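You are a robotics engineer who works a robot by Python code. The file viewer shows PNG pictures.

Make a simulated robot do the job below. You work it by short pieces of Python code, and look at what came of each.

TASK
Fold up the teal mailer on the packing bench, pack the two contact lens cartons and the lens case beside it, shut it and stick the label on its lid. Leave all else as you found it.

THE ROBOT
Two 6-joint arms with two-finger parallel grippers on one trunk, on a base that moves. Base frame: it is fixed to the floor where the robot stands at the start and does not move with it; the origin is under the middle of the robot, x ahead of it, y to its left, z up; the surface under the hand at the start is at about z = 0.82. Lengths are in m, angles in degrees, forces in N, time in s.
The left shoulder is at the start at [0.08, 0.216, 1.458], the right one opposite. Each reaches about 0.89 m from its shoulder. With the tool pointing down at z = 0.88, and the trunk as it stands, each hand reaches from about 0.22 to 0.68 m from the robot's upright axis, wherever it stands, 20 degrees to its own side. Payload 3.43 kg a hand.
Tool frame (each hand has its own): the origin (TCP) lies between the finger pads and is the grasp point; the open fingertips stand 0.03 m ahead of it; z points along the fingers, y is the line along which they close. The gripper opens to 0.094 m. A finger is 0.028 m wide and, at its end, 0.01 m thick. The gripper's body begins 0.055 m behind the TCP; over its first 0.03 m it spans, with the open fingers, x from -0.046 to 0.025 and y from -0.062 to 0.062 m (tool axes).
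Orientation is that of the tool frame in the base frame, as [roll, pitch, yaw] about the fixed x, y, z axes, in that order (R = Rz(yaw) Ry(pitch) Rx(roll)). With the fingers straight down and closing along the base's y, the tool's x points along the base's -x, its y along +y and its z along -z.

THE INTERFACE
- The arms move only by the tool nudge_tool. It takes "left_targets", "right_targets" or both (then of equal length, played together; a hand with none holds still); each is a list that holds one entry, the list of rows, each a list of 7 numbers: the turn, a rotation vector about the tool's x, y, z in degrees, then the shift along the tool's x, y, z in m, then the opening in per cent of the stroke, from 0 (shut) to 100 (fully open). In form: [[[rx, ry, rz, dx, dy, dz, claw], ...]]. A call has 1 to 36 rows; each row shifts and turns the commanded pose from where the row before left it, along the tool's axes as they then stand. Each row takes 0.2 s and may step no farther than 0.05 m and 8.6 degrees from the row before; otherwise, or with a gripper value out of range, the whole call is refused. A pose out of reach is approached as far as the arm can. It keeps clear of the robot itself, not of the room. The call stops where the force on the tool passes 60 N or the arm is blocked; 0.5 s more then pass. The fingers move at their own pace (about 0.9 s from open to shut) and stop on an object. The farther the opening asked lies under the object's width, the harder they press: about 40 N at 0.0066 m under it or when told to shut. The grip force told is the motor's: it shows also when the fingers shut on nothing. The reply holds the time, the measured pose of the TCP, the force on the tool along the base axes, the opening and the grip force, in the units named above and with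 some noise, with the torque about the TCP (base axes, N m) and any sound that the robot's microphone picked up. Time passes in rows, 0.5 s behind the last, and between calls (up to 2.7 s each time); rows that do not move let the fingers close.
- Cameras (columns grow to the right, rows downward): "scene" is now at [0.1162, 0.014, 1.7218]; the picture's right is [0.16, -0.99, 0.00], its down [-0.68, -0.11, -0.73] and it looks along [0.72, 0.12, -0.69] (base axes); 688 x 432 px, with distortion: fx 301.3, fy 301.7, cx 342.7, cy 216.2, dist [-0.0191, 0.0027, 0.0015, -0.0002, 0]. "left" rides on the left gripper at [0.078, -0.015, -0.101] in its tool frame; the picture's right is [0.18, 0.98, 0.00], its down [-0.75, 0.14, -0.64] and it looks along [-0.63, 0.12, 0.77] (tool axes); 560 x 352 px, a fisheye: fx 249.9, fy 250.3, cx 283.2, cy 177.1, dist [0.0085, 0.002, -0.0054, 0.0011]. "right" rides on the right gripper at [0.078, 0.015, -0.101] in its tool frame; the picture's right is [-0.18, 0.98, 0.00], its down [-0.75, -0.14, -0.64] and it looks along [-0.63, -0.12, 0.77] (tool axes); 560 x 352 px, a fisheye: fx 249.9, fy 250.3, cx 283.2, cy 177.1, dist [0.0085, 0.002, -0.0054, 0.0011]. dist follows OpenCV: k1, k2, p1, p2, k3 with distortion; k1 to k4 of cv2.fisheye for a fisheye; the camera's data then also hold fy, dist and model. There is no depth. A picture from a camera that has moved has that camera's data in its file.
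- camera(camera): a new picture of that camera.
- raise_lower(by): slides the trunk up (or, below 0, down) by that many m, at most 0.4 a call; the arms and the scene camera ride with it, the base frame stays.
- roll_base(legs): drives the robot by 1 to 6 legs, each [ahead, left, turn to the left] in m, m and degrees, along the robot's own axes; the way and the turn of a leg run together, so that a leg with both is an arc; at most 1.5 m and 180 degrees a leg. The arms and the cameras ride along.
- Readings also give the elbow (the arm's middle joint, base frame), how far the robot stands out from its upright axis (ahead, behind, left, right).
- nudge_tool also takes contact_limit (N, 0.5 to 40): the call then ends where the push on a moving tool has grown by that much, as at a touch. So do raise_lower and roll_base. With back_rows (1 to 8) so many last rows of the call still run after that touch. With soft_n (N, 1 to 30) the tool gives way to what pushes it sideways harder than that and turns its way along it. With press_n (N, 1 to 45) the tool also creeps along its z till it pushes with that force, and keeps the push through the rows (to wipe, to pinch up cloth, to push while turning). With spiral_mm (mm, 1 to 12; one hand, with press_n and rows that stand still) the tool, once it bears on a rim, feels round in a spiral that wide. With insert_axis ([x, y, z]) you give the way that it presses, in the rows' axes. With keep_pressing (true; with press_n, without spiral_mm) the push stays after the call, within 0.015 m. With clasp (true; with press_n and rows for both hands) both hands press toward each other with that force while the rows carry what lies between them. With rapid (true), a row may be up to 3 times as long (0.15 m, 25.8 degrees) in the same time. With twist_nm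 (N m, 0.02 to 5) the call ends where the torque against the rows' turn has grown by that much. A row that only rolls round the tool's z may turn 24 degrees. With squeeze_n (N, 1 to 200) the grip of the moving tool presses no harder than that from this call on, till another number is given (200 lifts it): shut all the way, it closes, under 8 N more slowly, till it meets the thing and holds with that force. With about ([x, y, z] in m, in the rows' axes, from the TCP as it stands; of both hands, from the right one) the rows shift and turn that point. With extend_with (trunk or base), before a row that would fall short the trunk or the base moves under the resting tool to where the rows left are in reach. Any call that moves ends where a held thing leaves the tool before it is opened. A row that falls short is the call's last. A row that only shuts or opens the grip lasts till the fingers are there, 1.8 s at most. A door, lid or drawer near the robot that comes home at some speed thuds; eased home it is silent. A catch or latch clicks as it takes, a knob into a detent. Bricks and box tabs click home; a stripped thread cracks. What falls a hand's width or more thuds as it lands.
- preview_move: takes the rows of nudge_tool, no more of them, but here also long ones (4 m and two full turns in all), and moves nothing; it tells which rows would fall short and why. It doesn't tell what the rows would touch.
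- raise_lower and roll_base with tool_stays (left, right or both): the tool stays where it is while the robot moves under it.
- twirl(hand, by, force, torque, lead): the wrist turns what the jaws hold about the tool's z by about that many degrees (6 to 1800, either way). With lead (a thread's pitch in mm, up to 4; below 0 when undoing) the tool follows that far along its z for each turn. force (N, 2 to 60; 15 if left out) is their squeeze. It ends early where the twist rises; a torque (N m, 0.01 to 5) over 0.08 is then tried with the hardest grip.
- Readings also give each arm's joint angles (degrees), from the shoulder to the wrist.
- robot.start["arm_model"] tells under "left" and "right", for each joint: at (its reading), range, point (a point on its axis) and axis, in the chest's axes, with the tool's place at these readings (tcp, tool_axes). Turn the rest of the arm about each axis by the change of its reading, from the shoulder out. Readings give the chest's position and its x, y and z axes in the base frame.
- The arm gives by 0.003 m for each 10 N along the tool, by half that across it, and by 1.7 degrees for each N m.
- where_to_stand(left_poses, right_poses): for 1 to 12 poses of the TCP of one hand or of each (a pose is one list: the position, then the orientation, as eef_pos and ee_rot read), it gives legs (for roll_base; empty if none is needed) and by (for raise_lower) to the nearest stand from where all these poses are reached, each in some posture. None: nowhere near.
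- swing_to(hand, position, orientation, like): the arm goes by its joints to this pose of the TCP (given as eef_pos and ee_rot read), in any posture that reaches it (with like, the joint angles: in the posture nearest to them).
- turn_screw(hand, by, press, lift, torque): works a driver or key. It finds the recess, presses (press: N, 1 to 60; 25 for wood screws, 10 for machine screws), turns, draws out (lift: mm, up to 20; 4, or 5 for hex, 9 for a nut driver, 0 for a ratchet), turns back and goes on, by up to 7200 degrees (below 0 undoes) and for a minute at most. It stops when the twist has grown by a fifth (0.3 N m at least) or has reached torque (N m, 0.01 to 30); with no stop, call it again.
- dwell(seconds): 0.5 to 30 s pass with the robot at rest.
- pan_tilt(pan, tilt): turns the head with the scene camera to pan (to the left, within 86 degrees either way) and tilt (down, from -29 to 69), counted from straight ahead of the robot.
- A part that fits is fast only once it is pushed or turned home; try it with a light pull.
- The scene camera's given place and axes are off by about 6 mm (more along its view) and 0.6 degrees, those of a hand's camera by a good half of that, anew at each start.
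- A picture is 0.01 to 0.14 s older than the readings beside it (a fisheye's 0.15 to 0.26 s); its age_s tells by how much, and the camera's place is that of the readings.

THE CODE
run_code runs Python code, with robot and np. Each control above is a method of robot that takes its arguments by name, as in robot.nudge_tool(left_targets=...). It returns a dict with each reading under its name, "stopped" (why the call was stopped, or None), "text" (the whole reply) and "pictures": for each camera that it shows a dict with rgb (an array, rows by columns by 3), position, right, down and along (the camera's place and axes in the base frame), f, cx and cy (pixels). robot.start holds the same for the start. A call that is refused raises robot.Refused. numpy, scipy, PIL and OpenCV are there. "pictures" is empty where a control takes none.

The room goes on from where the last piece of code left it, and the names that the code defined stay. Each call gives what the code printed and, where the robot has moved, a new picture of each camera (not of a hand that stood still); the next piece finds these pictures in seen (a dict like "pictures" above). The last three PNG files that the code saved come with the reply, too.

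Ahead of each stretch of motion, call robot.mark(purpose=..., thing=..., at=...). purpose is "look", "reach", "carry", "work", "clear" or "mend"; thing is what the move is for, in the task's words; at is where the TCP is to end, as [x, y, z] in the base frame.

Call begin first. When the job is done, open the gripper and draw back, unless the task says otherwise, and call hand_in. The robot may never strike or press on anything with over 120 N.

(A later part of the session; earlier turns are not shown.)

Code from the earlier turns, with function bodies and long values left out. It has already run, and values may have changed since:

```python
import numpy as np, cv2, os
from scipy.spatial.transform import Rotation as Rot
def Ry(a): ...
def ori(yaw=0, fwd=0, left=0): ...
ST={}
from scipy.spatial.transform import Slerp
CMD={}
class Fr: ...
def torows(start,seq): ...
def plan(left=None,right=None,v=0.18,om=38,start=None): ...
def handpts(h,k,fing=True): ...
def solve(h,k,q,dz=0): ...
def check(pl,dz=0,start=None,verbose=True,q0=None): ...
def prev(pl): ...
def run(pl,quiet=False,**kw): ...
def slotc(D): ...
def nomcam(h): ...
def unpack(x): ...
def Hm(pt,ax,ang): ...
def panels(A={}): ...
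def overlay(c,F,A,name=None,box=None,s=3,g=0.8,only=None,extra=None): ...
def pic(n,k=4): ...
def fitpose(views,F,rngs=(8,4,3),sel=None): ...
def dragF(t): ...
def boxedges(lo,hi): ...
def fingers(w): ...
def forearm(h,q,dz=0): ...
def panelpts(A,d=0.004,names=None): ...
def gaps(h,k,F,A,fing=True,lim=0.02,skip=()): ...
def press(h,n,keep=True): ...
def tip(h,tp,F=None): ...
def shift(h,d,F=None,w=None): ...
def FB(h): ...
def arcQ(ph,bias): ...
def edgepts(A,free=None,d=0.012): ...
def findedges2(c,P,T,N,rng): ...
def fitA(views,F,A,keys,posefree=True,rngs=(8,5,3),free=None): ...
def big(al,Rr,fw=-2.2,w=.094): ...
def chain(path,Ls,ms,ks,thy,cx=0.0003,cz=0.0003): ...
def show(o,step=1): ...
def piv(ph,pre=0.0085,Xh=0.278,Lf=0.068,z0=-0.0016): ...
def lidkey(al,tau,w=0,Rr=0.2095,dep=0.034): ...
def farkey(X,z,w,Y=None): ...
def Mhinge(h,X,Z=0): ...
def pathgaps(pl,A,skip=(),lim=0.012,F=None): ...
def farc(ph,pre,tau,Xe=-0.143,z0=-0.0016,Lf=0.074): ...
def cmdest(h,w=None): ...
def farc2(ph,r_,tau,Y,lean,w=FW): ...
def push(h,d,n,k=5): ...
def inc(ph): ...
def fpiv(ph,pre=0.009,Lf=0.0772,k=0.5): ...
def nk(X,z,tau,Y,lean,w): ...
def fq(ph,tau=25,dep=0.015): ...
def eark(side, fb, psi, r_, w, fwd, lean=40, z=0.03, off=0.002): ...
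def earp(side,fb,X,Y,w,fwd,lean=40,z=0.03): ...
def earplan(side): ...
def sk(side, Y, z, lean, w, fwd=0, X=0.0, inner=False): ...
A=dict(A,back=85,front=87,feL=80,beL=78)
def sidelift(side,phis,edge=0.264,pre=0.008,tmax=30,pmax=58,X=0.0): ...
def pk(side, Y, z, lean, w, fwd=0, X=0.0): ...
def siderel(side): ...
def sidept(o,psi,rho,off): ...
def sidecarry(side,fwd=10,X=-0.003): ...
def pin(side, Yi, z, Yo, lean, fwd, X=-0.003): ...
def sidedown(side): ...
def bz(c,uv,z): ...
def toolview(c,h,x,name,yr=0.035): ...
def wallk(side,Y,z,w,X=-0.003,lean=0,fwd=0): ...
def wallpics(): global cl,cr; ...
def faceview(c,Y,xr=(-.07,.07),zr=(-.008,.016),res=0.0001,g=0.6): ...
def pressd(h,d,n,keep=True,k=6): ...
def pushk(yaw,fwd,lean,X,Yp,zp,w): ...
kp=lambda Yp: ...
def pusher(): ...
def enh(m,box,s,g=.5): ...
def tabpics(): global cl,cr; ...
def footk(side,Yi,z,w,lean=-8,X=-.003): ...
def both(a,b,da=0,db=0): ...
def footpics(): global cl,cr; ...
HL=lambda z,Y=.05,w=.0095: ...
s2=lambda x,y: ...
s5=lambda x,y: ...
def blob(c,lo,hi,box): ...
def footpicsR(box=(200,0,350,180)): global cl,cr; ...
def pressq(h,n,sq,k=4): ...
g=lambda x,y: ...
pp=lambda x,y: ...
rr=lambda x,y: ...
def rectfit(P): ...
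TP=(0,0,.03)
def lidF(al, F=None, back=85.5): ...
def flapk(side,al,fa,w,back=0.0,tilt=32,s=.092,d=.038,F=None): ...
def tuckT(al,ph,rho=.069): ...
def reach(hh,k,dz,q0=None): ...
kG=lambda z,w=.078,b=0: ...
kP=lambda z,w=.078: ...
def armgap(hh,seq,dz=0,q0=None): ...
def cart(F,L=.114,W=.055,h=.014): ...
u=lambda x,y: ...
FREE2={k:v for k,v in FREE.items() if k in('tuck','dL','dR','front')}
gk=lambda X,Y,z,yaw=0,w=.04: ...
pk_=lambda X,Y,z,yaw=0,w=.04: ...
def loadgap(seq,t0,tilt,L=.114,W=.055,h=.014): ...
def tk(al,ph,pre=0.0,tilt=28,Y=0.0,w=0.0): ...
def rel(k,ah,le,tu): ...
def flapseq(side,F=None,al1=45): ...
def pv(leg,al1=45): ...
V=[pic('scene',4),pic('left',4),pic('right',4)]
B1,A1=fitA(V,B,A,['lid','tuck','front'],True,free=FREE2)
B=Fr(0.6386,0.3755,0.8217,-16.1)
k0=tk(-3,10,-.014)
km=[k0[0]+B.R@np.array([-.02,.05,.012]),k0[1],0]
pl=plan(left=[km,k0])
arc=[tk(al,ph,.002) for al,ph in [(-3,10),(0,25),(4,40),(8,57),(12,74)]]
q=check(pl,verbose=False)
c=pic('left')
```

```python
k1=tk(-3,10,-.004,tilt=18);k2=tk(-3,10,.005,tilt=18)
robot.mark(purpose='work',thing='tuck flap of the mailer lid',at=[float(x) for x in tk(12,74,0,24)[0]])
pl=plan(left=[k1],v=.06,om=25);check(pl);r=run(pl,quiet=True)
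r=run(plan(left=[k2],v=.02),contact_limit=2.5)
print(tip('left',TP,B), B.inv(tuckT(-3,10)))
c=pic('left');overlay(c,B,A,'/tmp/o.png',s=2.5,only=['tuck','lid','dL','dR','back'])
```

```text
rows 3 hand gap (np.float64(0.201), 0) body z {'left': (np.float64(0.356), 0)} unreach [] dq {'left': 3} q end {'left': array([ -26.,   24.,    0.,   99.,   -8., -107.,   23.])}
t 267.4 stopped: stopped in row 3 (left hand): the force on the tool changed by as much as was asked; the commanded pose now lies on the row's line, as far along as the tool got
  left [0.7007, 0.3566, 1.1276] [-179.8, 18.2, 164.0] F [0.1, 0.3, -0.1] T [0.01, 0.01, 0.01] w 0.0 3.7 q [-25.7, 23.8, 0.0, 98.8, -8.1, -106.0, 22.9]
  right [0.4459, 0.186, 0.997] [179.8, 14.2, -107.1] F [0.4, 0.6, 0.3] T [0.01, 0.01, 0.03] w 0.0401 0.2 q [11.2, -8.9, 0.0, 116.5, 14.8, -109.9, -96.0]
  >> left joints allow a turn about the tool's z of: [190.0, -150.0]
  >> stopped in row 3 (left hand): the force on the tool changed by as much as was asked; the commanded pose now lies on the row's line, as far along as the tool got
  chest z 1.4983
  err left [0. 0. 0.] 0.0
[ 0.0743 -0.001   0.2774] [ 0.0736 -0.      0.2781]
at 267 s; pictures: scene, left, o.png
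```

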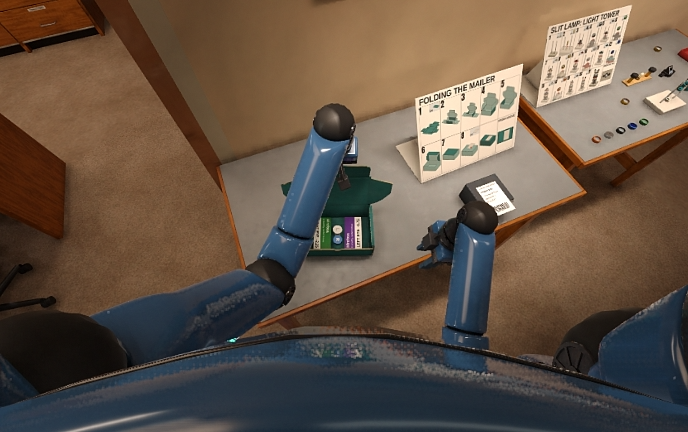

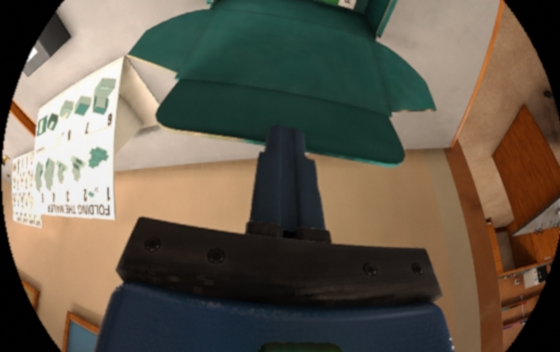

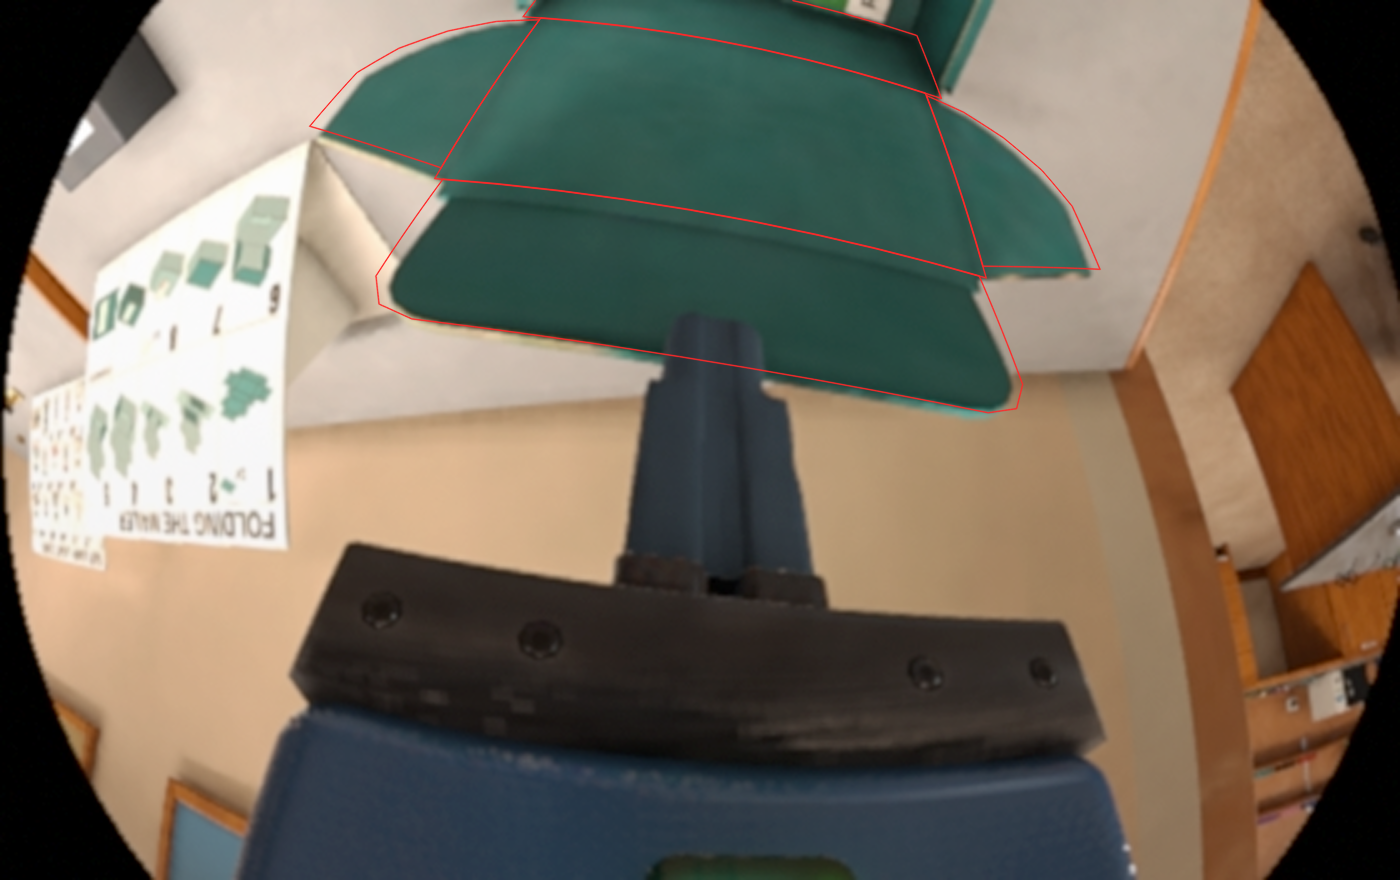

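```python
cs=pic('scene')
_,A1=fitA([c,cs],B,A,['lid','tuck'],False,free=FREE2)
print(ST['left_wrist_force'])
P=panels(A1)['tuck'];print(P[4:6])
overlay(c,B,A1,'/tmp/o.png',s=2.5,only=['tuck','lid','dL','dR','back'])
```

```text
n [45, 25] rms 0.82 Fr(0.6386,0.3755,0.8217,-16.10) {'lid': -1.0, 'tuck': 15.3}
[0.1, 0.3, -0.1]
[[ 0.0769  0.075   0.2771]
 [ 0.0769 -0.075   0.2771]]
at 267 s; pictures: o.png
```

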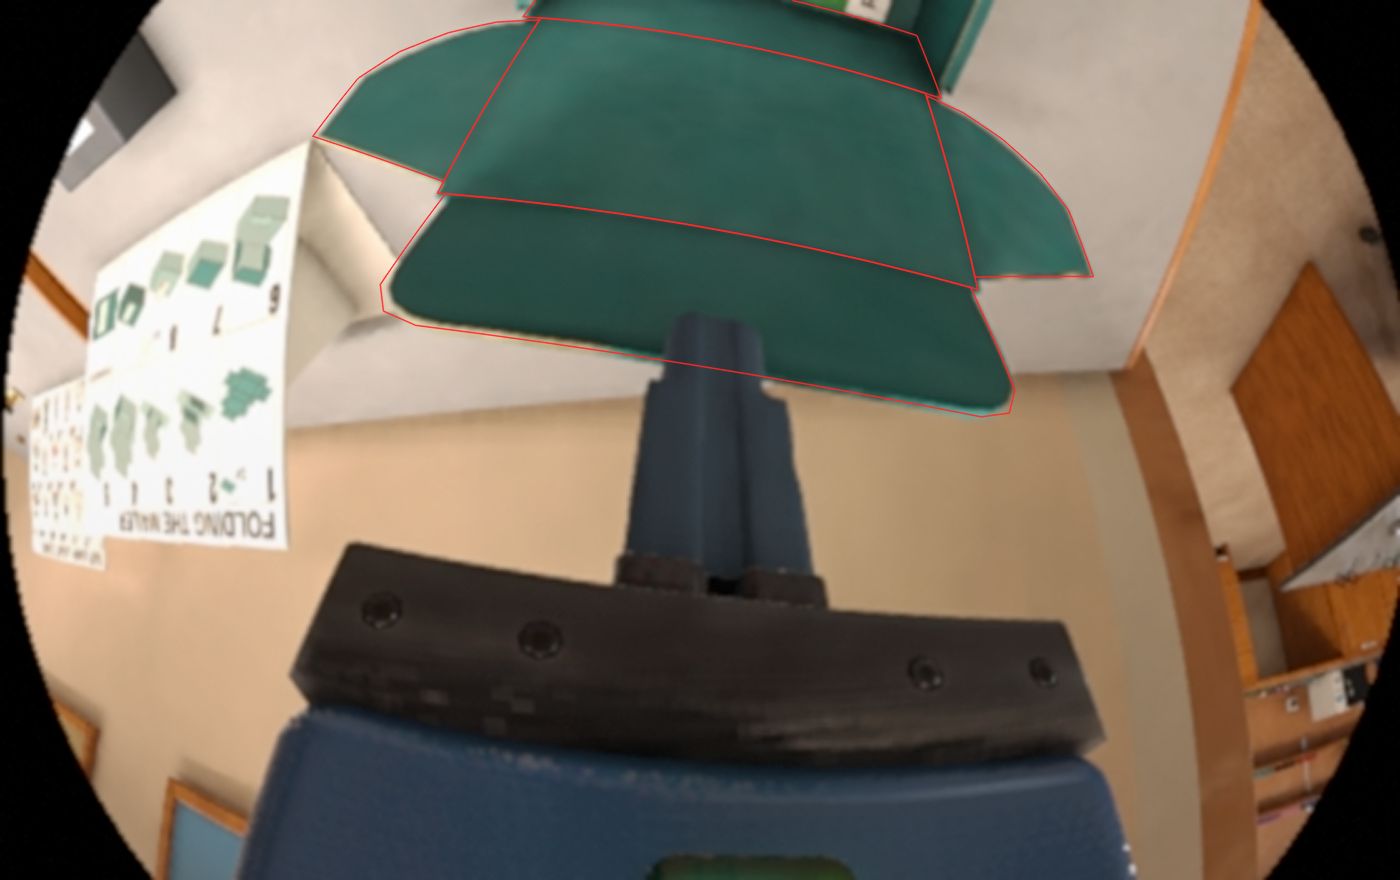

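```python
def tk2(al,ph,tilt,pre=.0005):
    k=tk(al,ph,pre,tilt);k[0]=k[0]+k[1][:,0]*.002;return k
pl=plan(left=[tk2(-5.5,22,18),tk2(-3,30,18),tk2(1,40,19),tk2(5,52,21),tk2(8,60,22)],v=.06);check(pl)
r=run(pl)
c=pic('left');cs=pic('scene')
A1.update(lid=12.7,tuck=60)
_,A1=fitA([c,cs],B,A1,['lid','tuck'],False,free=FREE2)
overlay(c,B,A1,'/tmp/o.png',s=2.5,only=['tuck','lid','dL','dR','back','oL','oR'])
print(tip('left',TP,B),panels(A1)['tuck'][4])
```

```text
rows 10 hand gap (np.float64(0.171), 9) body z {'left': (np.float64(0.304), 9)} unreach [] dq {'left': 2} q end {'left': array([ -32.,    8.,    0.,  112.,  -12., -101.,   28.])}
t 269.8 stopped: None
  left [0.6194, 0.3804, 1.083] [179.6, 21.9, 163.9] F [0.1, -0.7, 0.1] T [-0.01, 0.0, -0.01] w 0.0 3.4 q [-32.3, 8.3, 0.0, 111.9, -12.2, -101.5, 28.4]
  right [0.4456, 0.1862, 0.9973] [179.8, 14.2, -107.1] F [-0.2, 0.5, -0.3] T [0.03, -0.02, 0.0] w 0.0401 0.0 q [11.2, -8.9, 0.0, 116.5, 14.8, -109.9, -96.0]
  >> left joints allow a turn about the tool's z of: [200.0, -140.0]
  chest z 1.4987
  err left [ 0.0005 -0.0008  0.0004] 0.41
n [27, 27] rms 0.79 Fr(0.6386,0.3755,0.8217,-16.10) {'lid': 0.5, 'tuck': 83.5}
[-0.0086 -0.0004  0.2335] [0.0173 0.075  0.2222]
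at 270 s; pictures: scene, left, o.png
```

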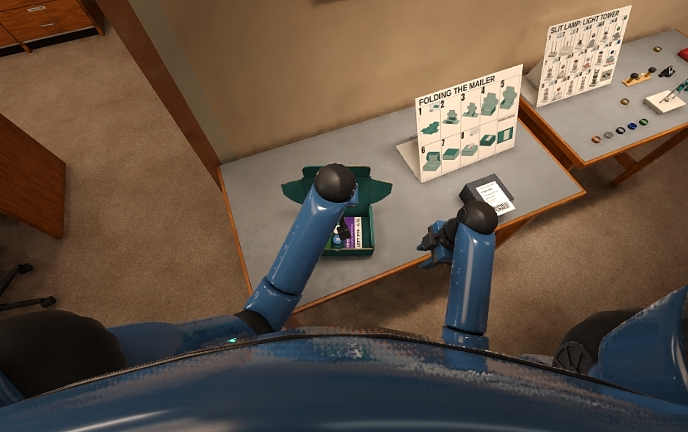

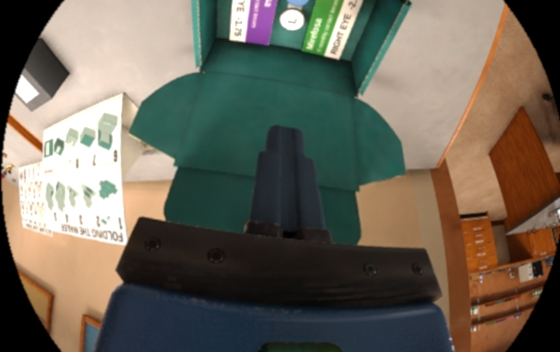

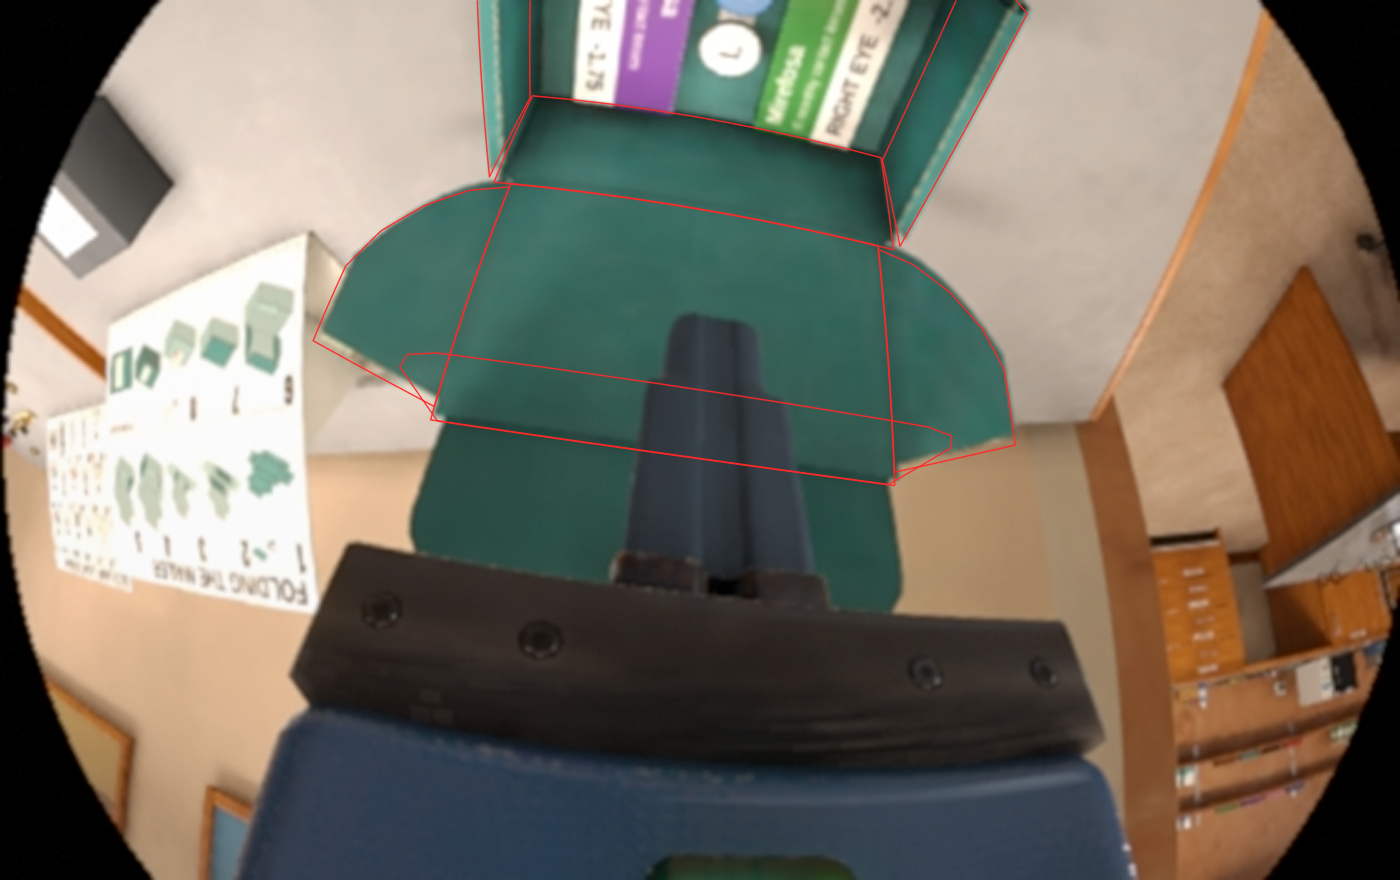

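```python
A1.update(lid=.5,tuck=12)
B1,A1=fitA([c,cs],B,A1,['lid','tuck'],True,free=FREE2)
def tpk(al,ph,beta,w,rho=.046,Y=0.0,back=0,pre=0,side=1,F=None):
    o,R=lidF(al,F);C=o+R@np.array([0,Y,.1335-pre]);Rk=R@Ry(-ph);Rt=Rk@ori(-90*side,0,-beta*side)
    p=C+Rk@np.array([0,0,rho])-back*Rt[:,2]
    return [p-Rt@np.array(TP),Rt,w]
for beta,Y in [(0,0),(0,.06),(20,.03),(20,.07),(35,.07),(50,.07),(70,.07)]:
    print(beta,Y);q=np.array([-20,15,0,105,-10,-100,-70.]);out=[]
    for al,ph,bk in [(-4,18,.035),(-4,18,0),(0,40,0),(3,60,0),(5,80,0),(6,100,0),(6,100,.035)]:
        q,e=solve('left',tpk(al,ph,beta,0,Y=Y,back=bk),q,0);out.append(str(q[3:].round().astype(int).tolist())+('!%.3f'%e if e>1.5e-3 else ''))
    print('  ',*out)
```

```text
n [28, 36] rms 0.58 Fr(0.6371,0.3761,0.8217,-15.90) {'lid': -0.9, 'tuck': 16.1}
0 0
   [99, -6, -112, -67] [94, -6, -106, -67] [110, -21, -81, -60] [108, -45, -55, -38] [91, -91, -45, 6] [63, -130, -62, 46] [63, -127, -66, 44]
0 0.06
   [104, -5, -113, -74] [99, -5, -107, -73] [115, -16, -80, -68] [113, -38, -48, -47] [97, -93, -36, 8] [69, -138, -55, 52] [70, -135, -60, 51]
20 0.03
   [105, 18, -107, -74] [100, 17, -101, -74] [115, 10, -72, -80] [113, 2, -34, -83] [98, 38, 6, -126] [72, 3, 42, -99] [74, 4, 45, -99]
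20 0.07
   [106, 20, -108, -78] [101, 19, -102, -79] [117, 14, -73, -87] [115, 15, -35, -97] [100, 121, -7, -172]!0.199 [81, 164, -30, -172]!0.474 [82, 164, -33, -172]!0.476
35 0.07
   [102, 37, -104, -83] [98, 35, -99, -84] [112, 37, -74, -101] [110, 51, -47, -130] [96, 96, -35, -172]!0.081 [74, 133, -52, -172]!0.339 [75, 130, -57, -172]!0.330
50 0.07
   [93, 53, -101, -90] [90, 51, -96, -91] [102, 56, -79, -114] [101, 69, -64, -145] [90, 92, -59, -172]!0.067 [70, 113, -67, -172]!0.265 [71, 110, -73, -172]!0.260
70 0.07
   [74, 71, -100, -103] [73, 71, -96, -103] [82, 75, -89, -129] [82, 81, -85, -156] [75, 90, -83, -172]!0.075 [61, 97, -86, -172]!0.234 [61, 95, -92, -172]!0.234
at 270 s; pictures: none, as the robot has not moved
```

```python
B=Fr(0.6378,0.3758,0.8217,-16.0);A.update(lid=-.7,tuck=16)
YT=.025
kp=tpk(-5.4,24,0,.026,Y=YT,back=.038)
ks=[B.key([.0,.02,.28],ori(-30,22,0),.01,TP),B.key([.04,.025,.30],ori(-75,20,0),.022,TP),kp]
pl=plan(left=ks,om=45);check(pl);pathgaps(pl,A,lim=.025)
fold=[tpk(al,ph,0,0,Y=YT,pre=pre) for al,ph,pre in [(-5.4,18,0),(-1,40,.002),(3,60,.002),(5,80,.002),(6,101,.002),(2,74,.0)]]
t=robot.preview_move(left_targets=[torows(CMD['left'],ks+fold)])['text'];print(t)
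q=check(pl,verbose=False);p2=plan(left=fold,start={'left':kp});check(p2,q0=q)
for al,ph in [(3,60),(6,101)]: print(gaps('left',tpk(al,ph,0,0,Y=YT),B,{**A,'lid':al+4.7,'tuck':ph},lim=.05))
```

```text
rows 11 hand gap (np.float64(0.177), 0) body z {'left': (np.float64(0.31), 0)} unreach [] dq {'left': 10} q end {'left': array([ -24.,   21.,    0.,  105.,   -8., -109.,  -70.])}
  gaps left {'tuck': (0.016, 10)}
every row is in reach
rows 19 hand gap (np.float64(0.184), 9) body z {'left': (np.float64(0.097), 13)} unreach [] dq {'left': 19} q end {'left': array([-39., -11.,   0., 101., -69., -42., -16.])}
{'lid': 0.046, 'tuck': 0.0}
{'front': 0.039, 'lid': 0.044, 'tuck': 0.0}
at 270 s; pictures: scene
```

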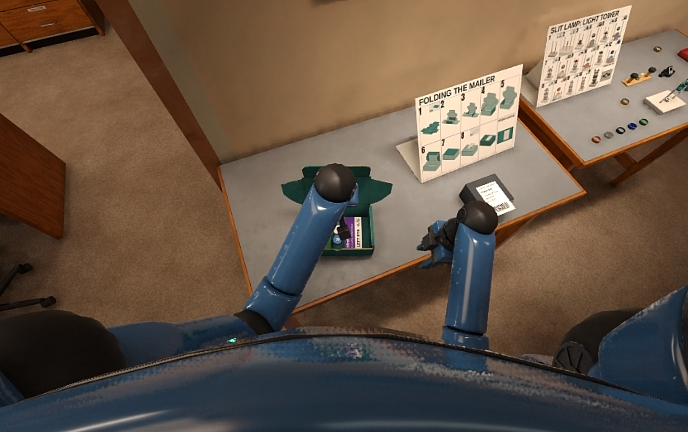

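```python
robot.mark(purpose='mend',thing='tuck flap of the mailer lid',at=[float(x) for x in tpk(-5.4,18,0,0,Y=YT)[0]])
r=run(pl)
c=pic('left');cs=pic('scene')
_,A1=fitA([c,cs],B,A,['lid','tuck'],False,free=FREE2)
overlay(c,B,A1,'/tmp/o.png',s=2.5,only=['tuck','lid','dL','dR','back','oL','oR'])
```

```text
Traceback (most recent call last):
  File "code213", line 2, in <module>
    r=run(pl)
  File "code10", line 85, in run
    r=upd(robot.nudge_tool(**a,**kw))
          ~~~~~~~~~~~~~~~~^^^^^^^^^^
Refused: row 2 steps farther than a row can; nothing moved
at 270 s; pictures: scene
```

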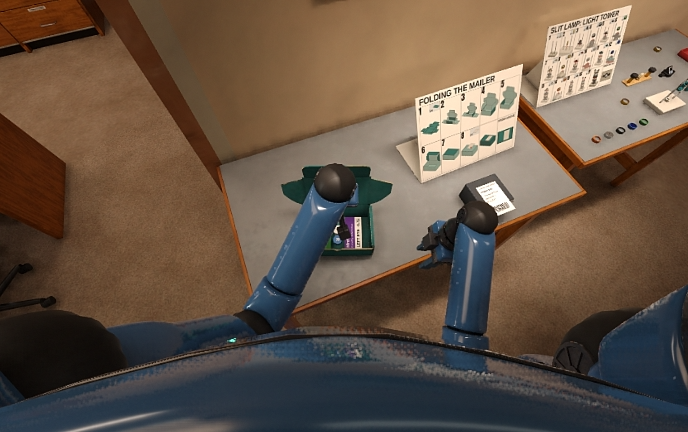

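```python
pl=plan(left=ks)
r=run(pl)
c=pic('left');cs=pic('scene')
_,A1=fitA([c,cs],B,A,['lid','tuck'],False,free=FREE2)
overlay(c,B,A1,'/tmp/o.png',s=2.5,only=['tuck','lid','dL','dR','back','oL','oR'])
```

```text
t 272.7 stopped: None
  left [0.6943, 0.3851, 1.1391] [161.6, -0.4, 73.8] F [0.0, -0.3, 0.2] T [0.0, 0.04, -0.01] w 0.0255 0.0 q [-23.8, 21.3, 0.0, 105.2, -8.2, -109.6, -69.8]
  right [0.4459, 0.186, 0.9971] [179.8, 14.2, -107.1] F [-0.5, 0.5, -0.4] T [0.02, -0.01, 0.01] w 0.0401 0.0 q [11.2, -8.9, 0.0, 116.5, 14.8, -109.9, -96.0]
  >> left joints allow a turn about the tool's z of: [100.0, -240.0]
  chest z 1.4987
  err left [ 0.0004 -0.0006  0.0002] 0.49
n [16, 17] rms 0.7 Fr(0.6378,0.3758,0.8217,-16.00) {'lid': 0.3, 'tuck': 11.4}
at 273 s; pictures: scene, left, o.png
```

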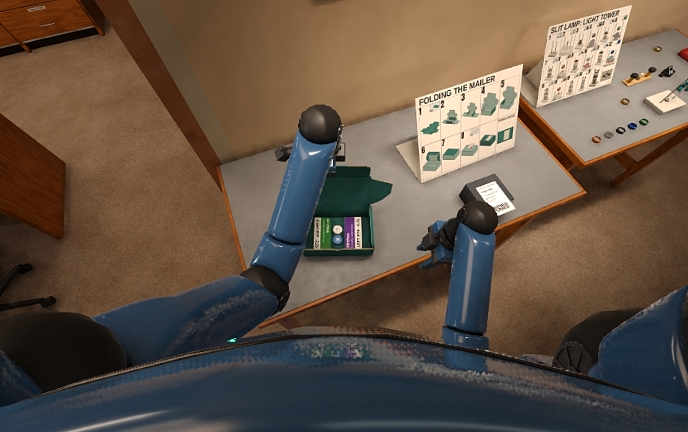

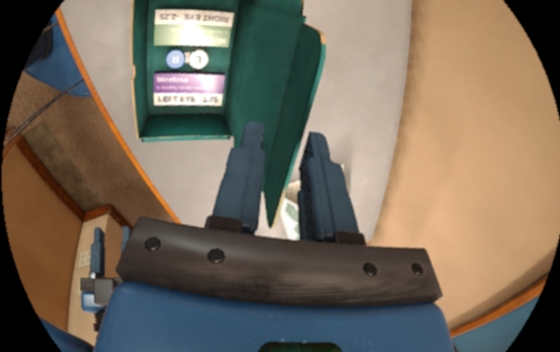

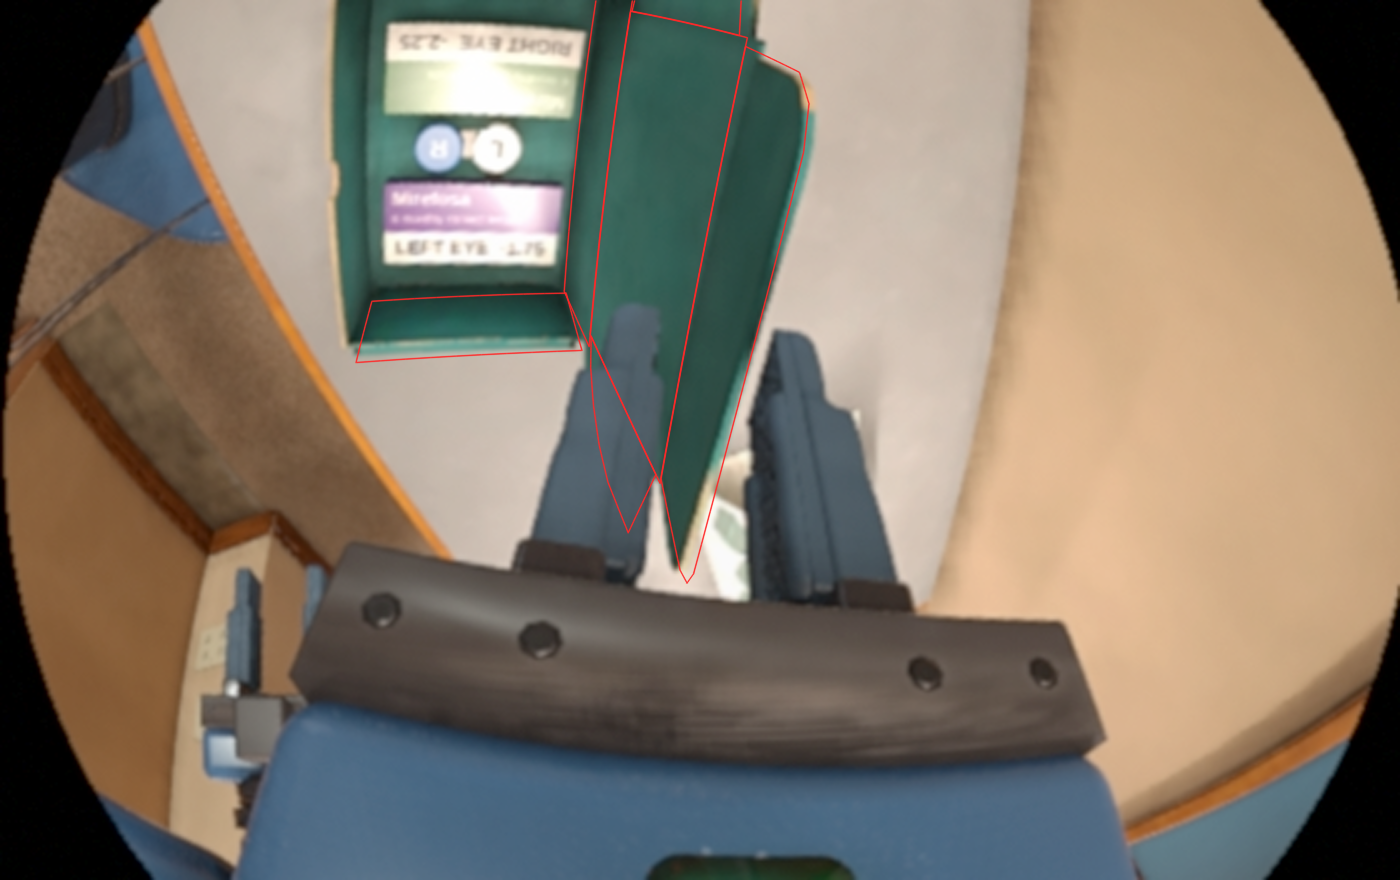

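```python
A.update(lid=.3,tuck=11.5)
ka=tpk(-6.2,18,0,.026,Y=YT,back=.022);kb=tpk(-6.2,18,0,.022,Y=YT)
pl=plan(left=[ka,kb],v=.08);check(pl);pathgaps(pl,A,lim=.025)
kc=[kb[0],kb[1],0.0]
pl['left']+= [kc]
r=run(pl)
```

```text
rows 3 hand gap (np.float64(0.252), 0) body z {'left': (np.float64(0.328), 2)} unreach [] dq {'left': 4} q end {'left': array([ -21.,   25.,    0.,   93.,   -5., -107.,  -70.])}
  gaps left {'tuck': (0.008, 0)}
t 274.1 stopped: None
  left [0.7157, 0.3781, 1.1046] [168.5, -0.5, 73.9] F [0.0, 0.1, 0.0] T [-0.05, 0.03, -0.02] w 0.0018 40.1 q [-21.6, 25.6, 0.0, 92.8, -5.0, -107.7, -70.0]
  right [0.4458, 0.1861, 0.9971] [179.8, 14.2, -107.1] F [0.5, -0.1, 0.6] T [0.01, -0.01, 0.01] w 0.0401 0.1 q [11.2, -8.9, 0.0, 116.5, 14.8, -109.9, -96.0]
  >> left joints allow a turn about the tool's z of: [100.0, -240.0]
  chest z 1.4987
  err left [-0.     -0.0014 -0.0005] 0.59
at 274 s; pictures: scene, left
```

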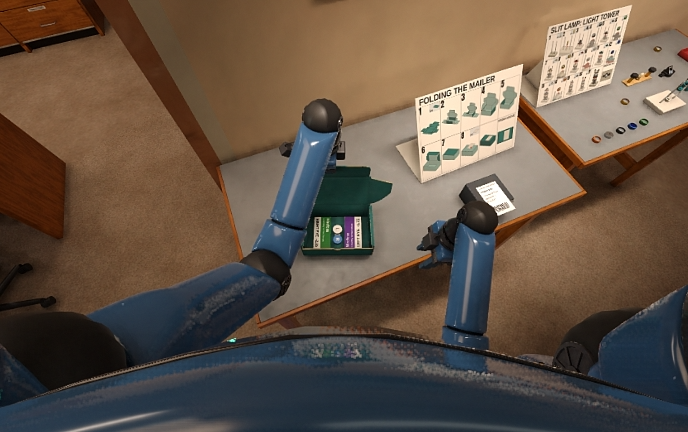

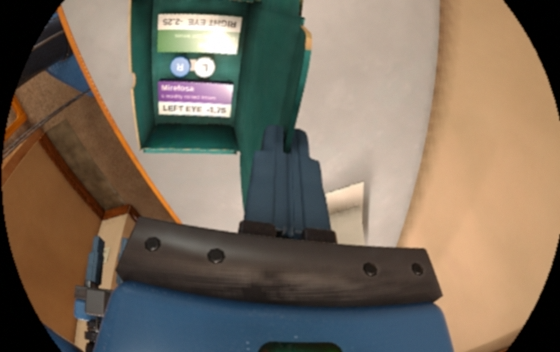

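```python
fold=[tpk(al,ph,0,0,Y=YT,pre=pre) for al,ph,pre in [(-4,28,.0015),(-1,40,.002),(1,50,.002),(3,60,.002),(4,70,.002),(5,80,.002),(5.5,90,.002),(6,100,.002)]]
robot.mark(purpose='work',thing='tuck flap of the mailer lid',at=[float(x) for x in fold[-1][0]])
pl=plan(left=fold,om=32);check(pl)
r=run(pl)
c=pic('left');cs=pic('scene')
A1={**A,'lid':10.7,'tuck':100}
overlay(c,B,A1,'/tmp/o.png',s=2.5,only=['tuck','lid','dL','dR','back','oL','oR','front'])
overlay(cs,B,A1,'/tmp/o1.png',box=(260,140,420,280),s=6,only=['tuck','lid','dL','dR','back','oL','oR','front']);
```

```text
rows 16 hand gap (np.float64(0.184), 9) body z {'left': (np.float64(0.088), 15)} unreach [] dq {'left': 16} q end {'left': array([ -40.,   -4.,    0.,   65., -133.,  -59.,   48.])}
t 277.8 stopped: None
  left [0.6336, 0.4032, 1.0086] [74.6, -0.1, 73.7] F [0.2, -1.4, 0.8] T [-0.12, 0.13, 0.01] w 0.0018 39.3 q [-40.4, -4.2, 0.0, 66.5, -132.4, -58.4, 47.2]
  right [0.4457, 0.1861, 0.9972] [179.8, 14.2, -107.1] F [-0.5, 0.4, -0.6] T [0.01, -0.01, -0.01] w 0.0401 0.0 q [11.2, -8.9, 0.0, 116.5, 14.8, -109.9, -96.0]
  >> left joints allow a turn about the tool's z of: [220.0, -120.0]
  chest z 1.4987
  err left [0.0003 0.0001 0.0008] 0.68
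at 278 s; pictures: scene, left, o.png, o1.png
```

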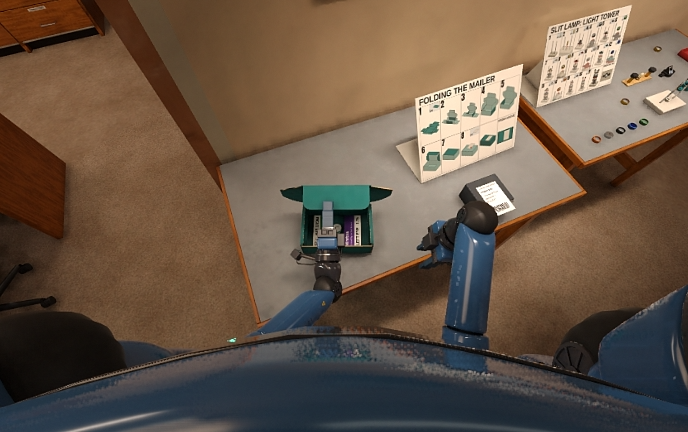

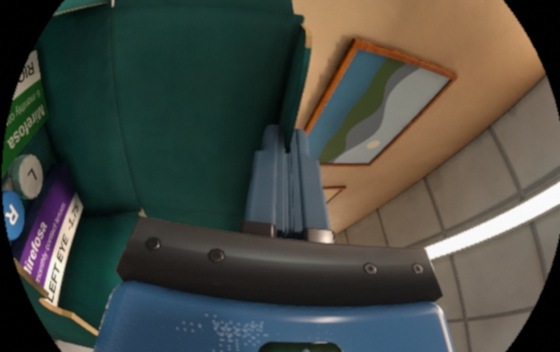

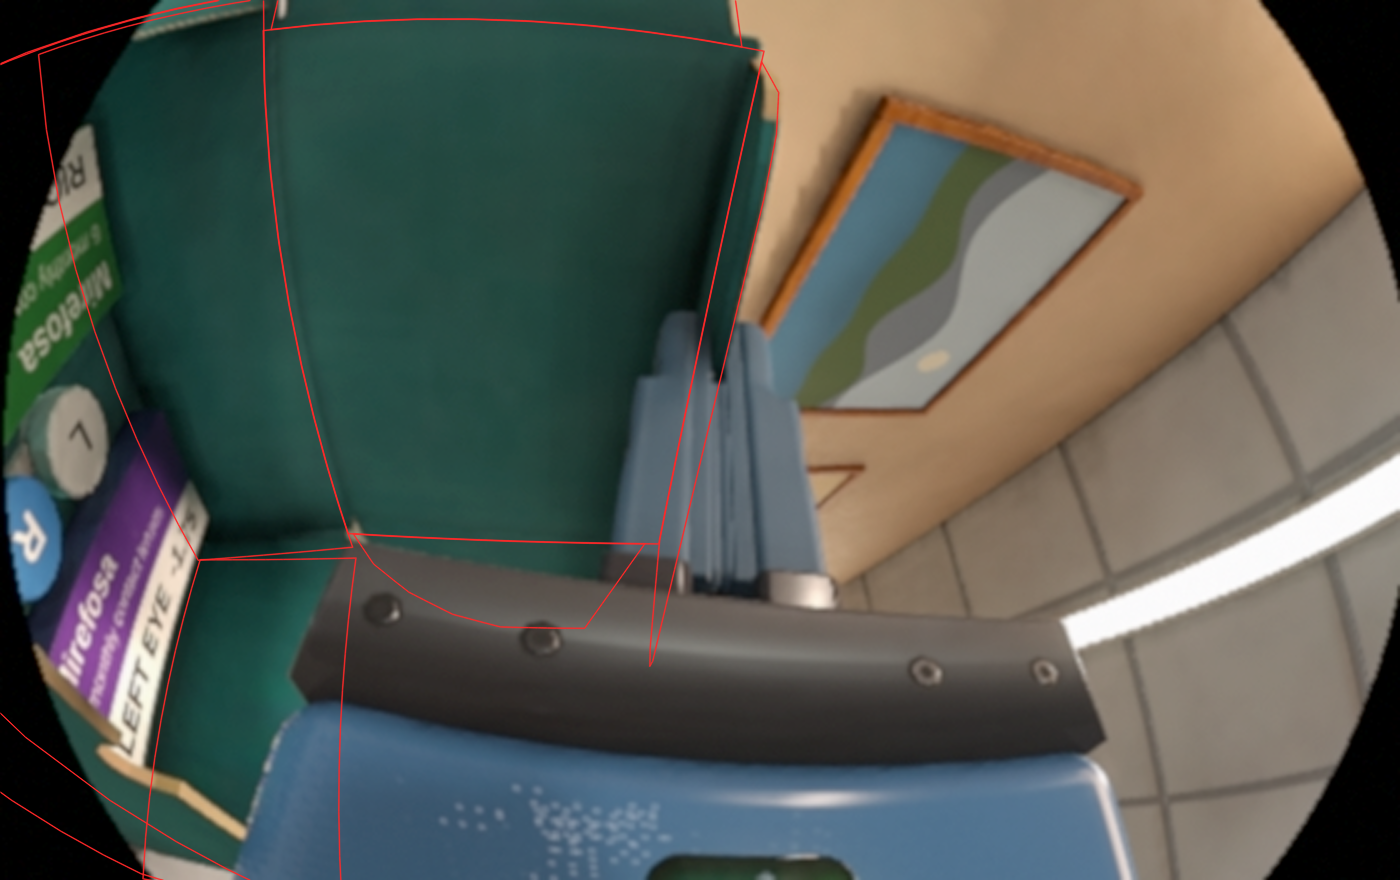

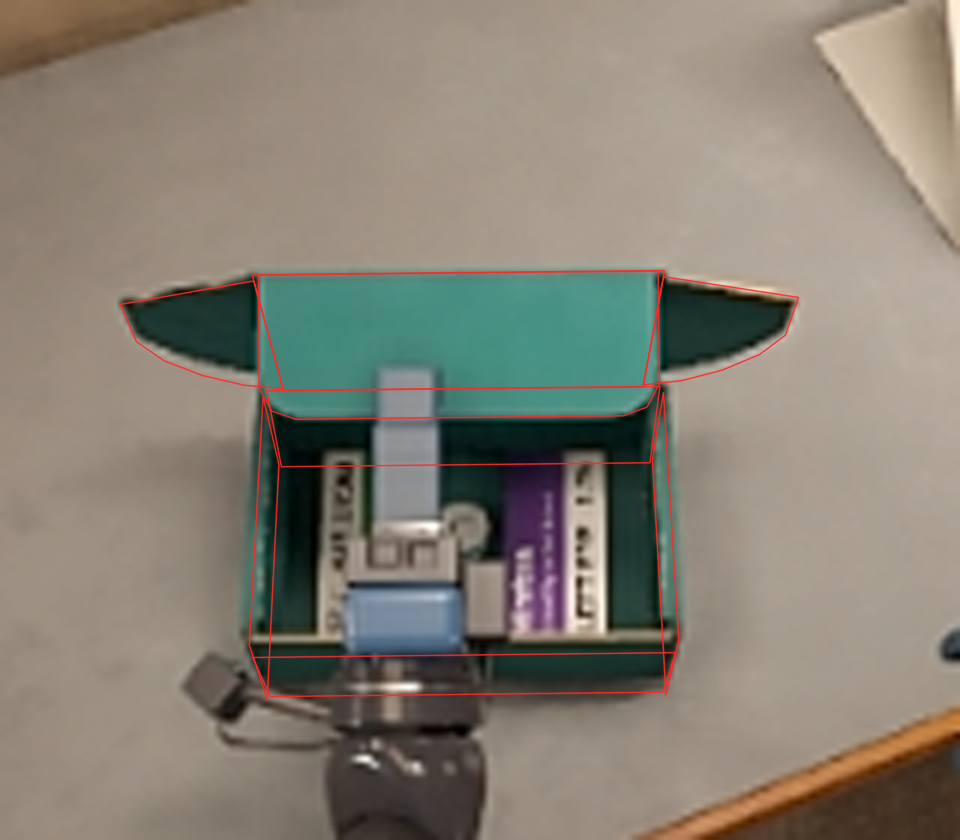

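```python
back=[tpk(al,ph,0,0,Y=YT,pre=pre) for al,ph,pre in [(5,90,.0015),(4,80,.001),(3,72,.0005)]]
pl=plan(left=back,om=32)
ko=tpk(3,72,0,.026,Y=YT,pre=.0005)
pl['left']+=[ko]
robot.mark(purpose='clear',thing='tuck flap of the mailer lid',at=[float(x) for x in ko[0]])
r=run(pl)
c=pic('left');cs=pic('scene')
A1={**A,'lid':7.7,'tuck':72}
B1,A1=fitA([c,cs],B,A1,['lid','tuck','back'],True,free={**FREE2,'oL':[1],'oR':[1]})
overlay(c,B1,A1,'/tmp/o.png',s=2.5,only=['tuck','lid','dL','dR','back','oL','oR','front'])
overlay(cs,B1,A1,'/tmp/o1.png',box=(260,140,420,280),s=6,only=['tuck','lid','dL','dR','back','oL','oR','front']);
```

```text
t 279.7 stopped: None
  left [0.6391, 0.4013, 1.0503] [104.9, -0.2, 73.9] F [0.0, -0.2, -0.4] T [0.02, -0.02, -0.02] w 0.0257 0.3 q [-39.7, -11.9, 0.0, 102.6, -66.8, -42.7, -18.1]
  right [0.4456, 0.1862, 0.9972] [179.8, 14.2, -107.1] F [-0.6, -0.3, 0.1] T [0.01, 0.01, -0.01] w 0.0401 0.1 q [11.2, -8.9, 0.0, 116.5, 14.8, -109.9, -96.0]
  >> left joints allow a turn about the tool's z of: [150.0, -190.0]
  chest z 1.4987
  err left [-0.0004 -0.     -0.0002] 0.25
n [7, 27] rms 0.7 Fr(0.6423,0.3778,0.8217,-16.33) {'lid': 11.5, 'tuck': 100.7, 'back': 81.8}
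at 280 s; pictures: scene, left, o.png, o1.png
```

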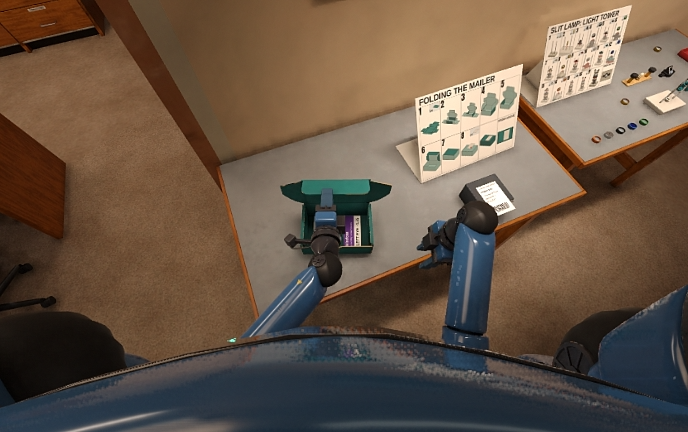

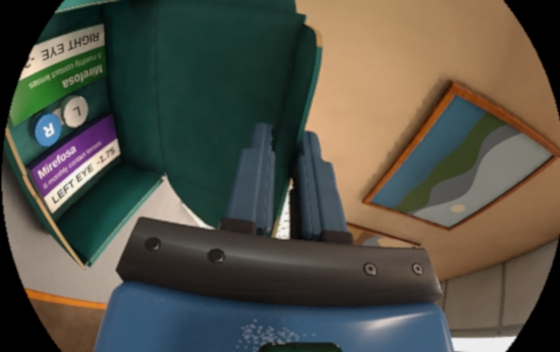

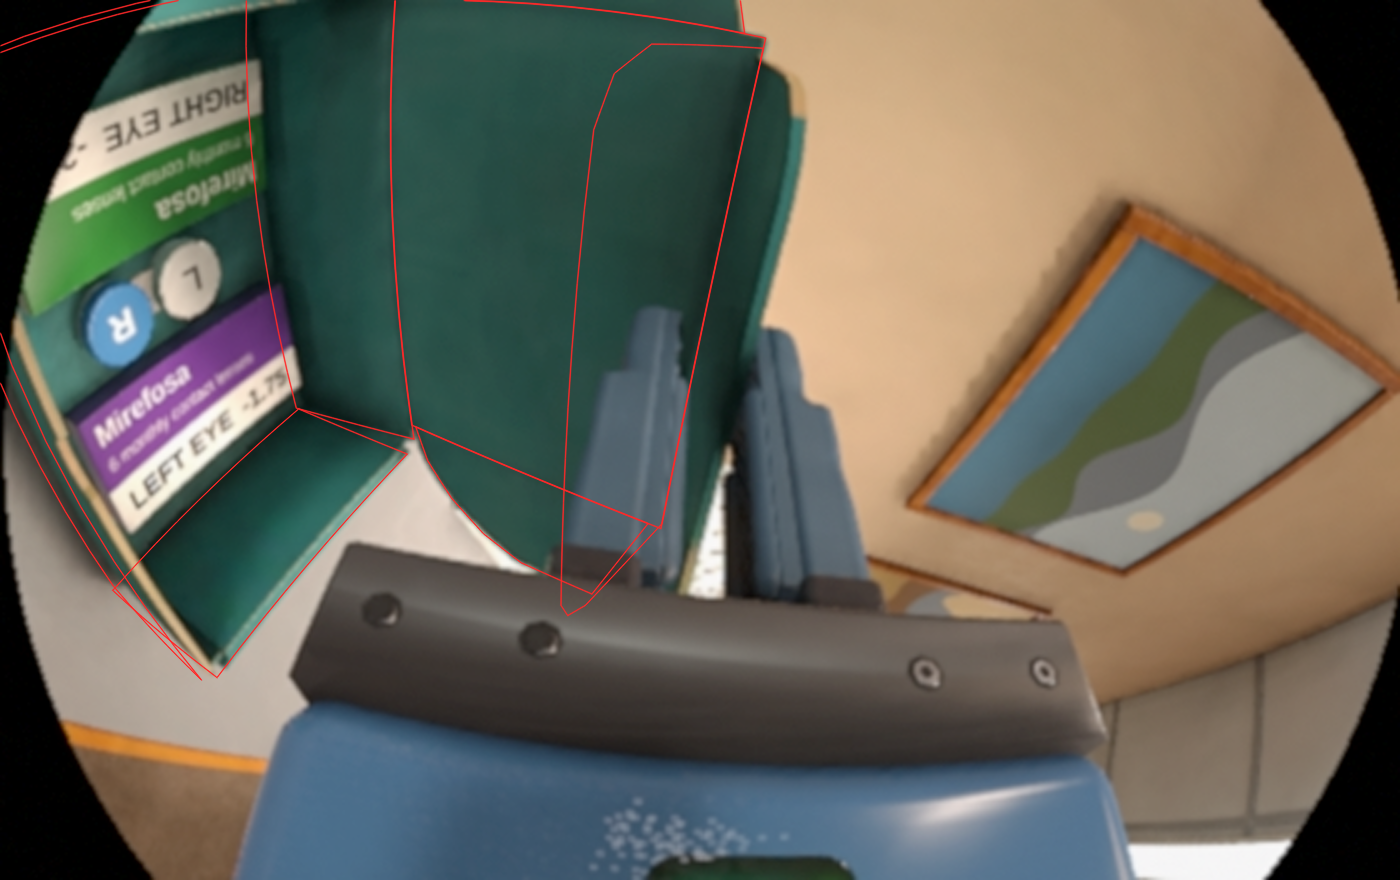

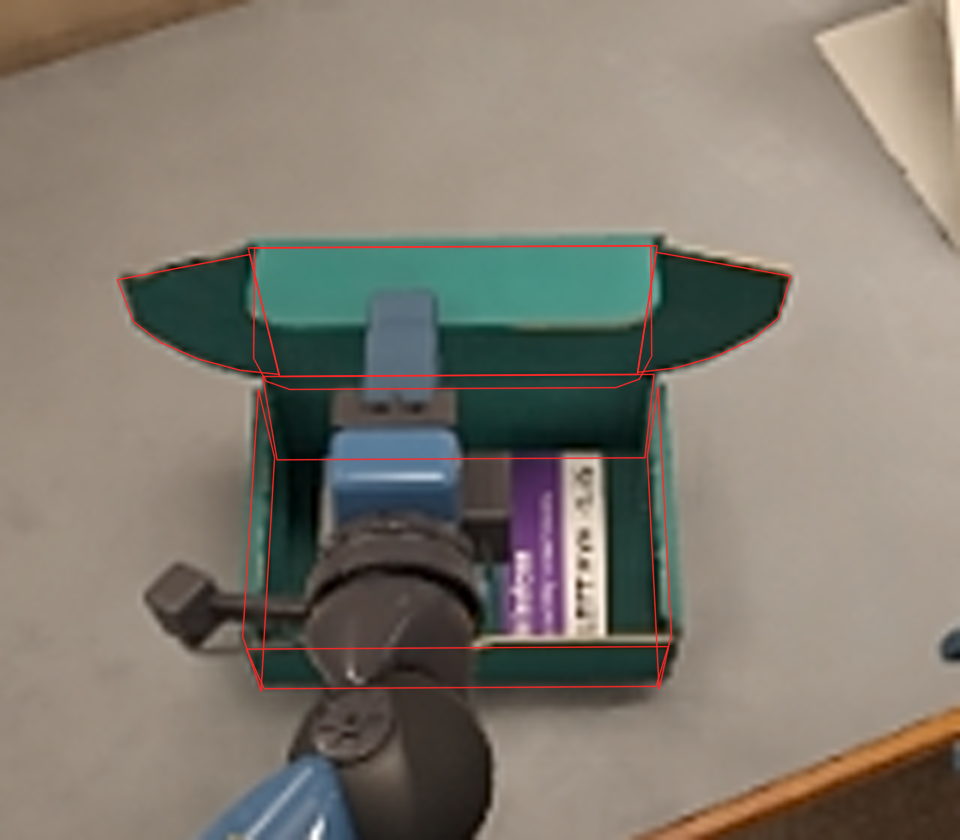

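```python
B=Fr(0.6418,0.3762,0.8217,-16.1);A.update(back=85.3,lid=5,tuck=67)
def fk2(side,al,fa,w,back=0,F=None): return flapk(side,al,fa,w,back,tilt=37,s=.0905,d=.0448,F=F)
for al,fa in [(0,0),(0,45),(0,75),(0,93),(25,93),(45,93),(50,93)]:
    Ax={**A,'lid':al+4.7,'dL':fa,'dR':fa,'tuck':69}
    for h,s in (('left',1),('right',-1)):
        k=fk2(s,al,fa,.003);print(al,fa,h,gaps(h,k,B,Ax,lim=.025,skip=('dL','dR')),round(handpts(h,k,False)[:,2].min()-.82,3))
print([B.inv(np.array(p)) for p in [(0.429,0.671,.82),(0.542,-0.529,.82)]])
```

```text
0 0 left {} 0.207
0 0 right {} 0.207
0 45 left {} 0.207
0 45 right {} 0.207
0 75 left {'tuck': 0.019} 0.207
0 75 right {'tuck': 0.019} 0.207
0 93 left {'tuck': 0.01} 0.207
0 93 right {'tuck': 0.01} 0.207
25 93 left {'tuck': 0.01} 0.111
25 93 right {'tuck': 0.01} 0.111
45 93 left {'tuck': 0.01, 'feL': 0.021, 'oL': 0.016, 'sL': 0.016, 'iL': 0.017} 0.029
45 93 right {'tuck': 0.01, 'feR': 0.021, 'oR': 0.016, 'sR': 0.016, 'iR': 0.017} 0.029
50 93 left {'front': 0.014, 'tuck': 0.01, 'feL': 0.012, 'oL': 0.008, 'sL': 0.008, 'iL': 0.008} 0.009
50 93 right {'front': 0.014, 'tuck': 0.01, 'feR': 0.012, 'oR': 0.008, 'sR': 0.008, 'iR': 0.008} 0.009
[array([-0.2862,  0.2242, -0.0017]), array([ 0.1551, -0.8974, -0.0017])]
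at 280 s; pictures: none, as the robot has not moved
```

```python
kL=fk2(1,0,0,.03,.045);kR=fk2(-1,0,0,.03,.045)
k1=tpk(3,72,0,.030,Y=YT,back=.036);k1[0]=k1[0]+[0,0,.004]
k2=B.key([-.012,.10,.25],ori(-90,52,0),.03,TP)
k2=[k2[0],B.R@Slerp([0,1],Rot.from_matrix([B.R.T@k1[1],B.R.T@kL[1]]))(.35).as_matrix(),.03]
k3=[kL[0]+B.R@np.array([-.03,.012,.025]),B.R@Slerp([0,1],Rot.from_matrix([B.R.T@k1[1],B.R.T@kL[1]]))(.8).as_matrix(),.03]
kr1=[kR[0]+B.R@np.array([-.05,-.025,.01]),Slerp([0,1],Rot.from_matrix([CMD['right'][1],kR[1]]))(.8).as_matrix(),.03]
pl=plan(left=[k1,k2,k3,kL],right=[kr1,kR]);check(pl);pathgaps(pl,A,lim=.03);prev(pl)
for i,k in enumerate(pl['left']):print(i,B.inv(k[0]+k[1]@TP))
P=handpts('right',kR);print(P.min(0),P.max(0))
```

```text
rows 13 hand gap (np.float64(0.185), 0) body z {'left': (np.float64(0.203), 0), 'right': (np.float64(0.227), 0)} unreach [] dq {'left': 19, 'right': 5} q end {'left': array([  12.,   26.,    0.,   75.,   38., -106.,  -93.]), 'right': array([   9.,   25.,    0.,   76.,   38., -105.,  -91.])}
  gaps left {'tuck': (0.008, 0), 'dL': (0.026, 12)}
  gaps right {'dR': (0.026, 12)}
every row is in reach
0 [0.0022 0.0244 0.2288]
1 [-0.0111  0.0353  0.2368]
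2 [-0.0113  0.0529  0.2404]
3 [-0.0118  0.0705  0.2442]
4 [-0.0128  0.088   0.2484]
5 [-0.0038  0.1058  0.246 ]
6 [0.0096 0.1238 0.2409]
7 [0.0227 0.1418 0.2361]
8 [0.0357 0.1599 0.2318]
9 [0.0485 0.178  0.228 ]
10 [0.0594 0.1793 0.2193]
11 [0.0695 0.1725 0.2085]
12 [0.075  0.1689 0.2027]
[0.5841 0.0137 1.016 ] [0.7074 0.2108 1.256 ]
at 280 s; pictures: scene
```

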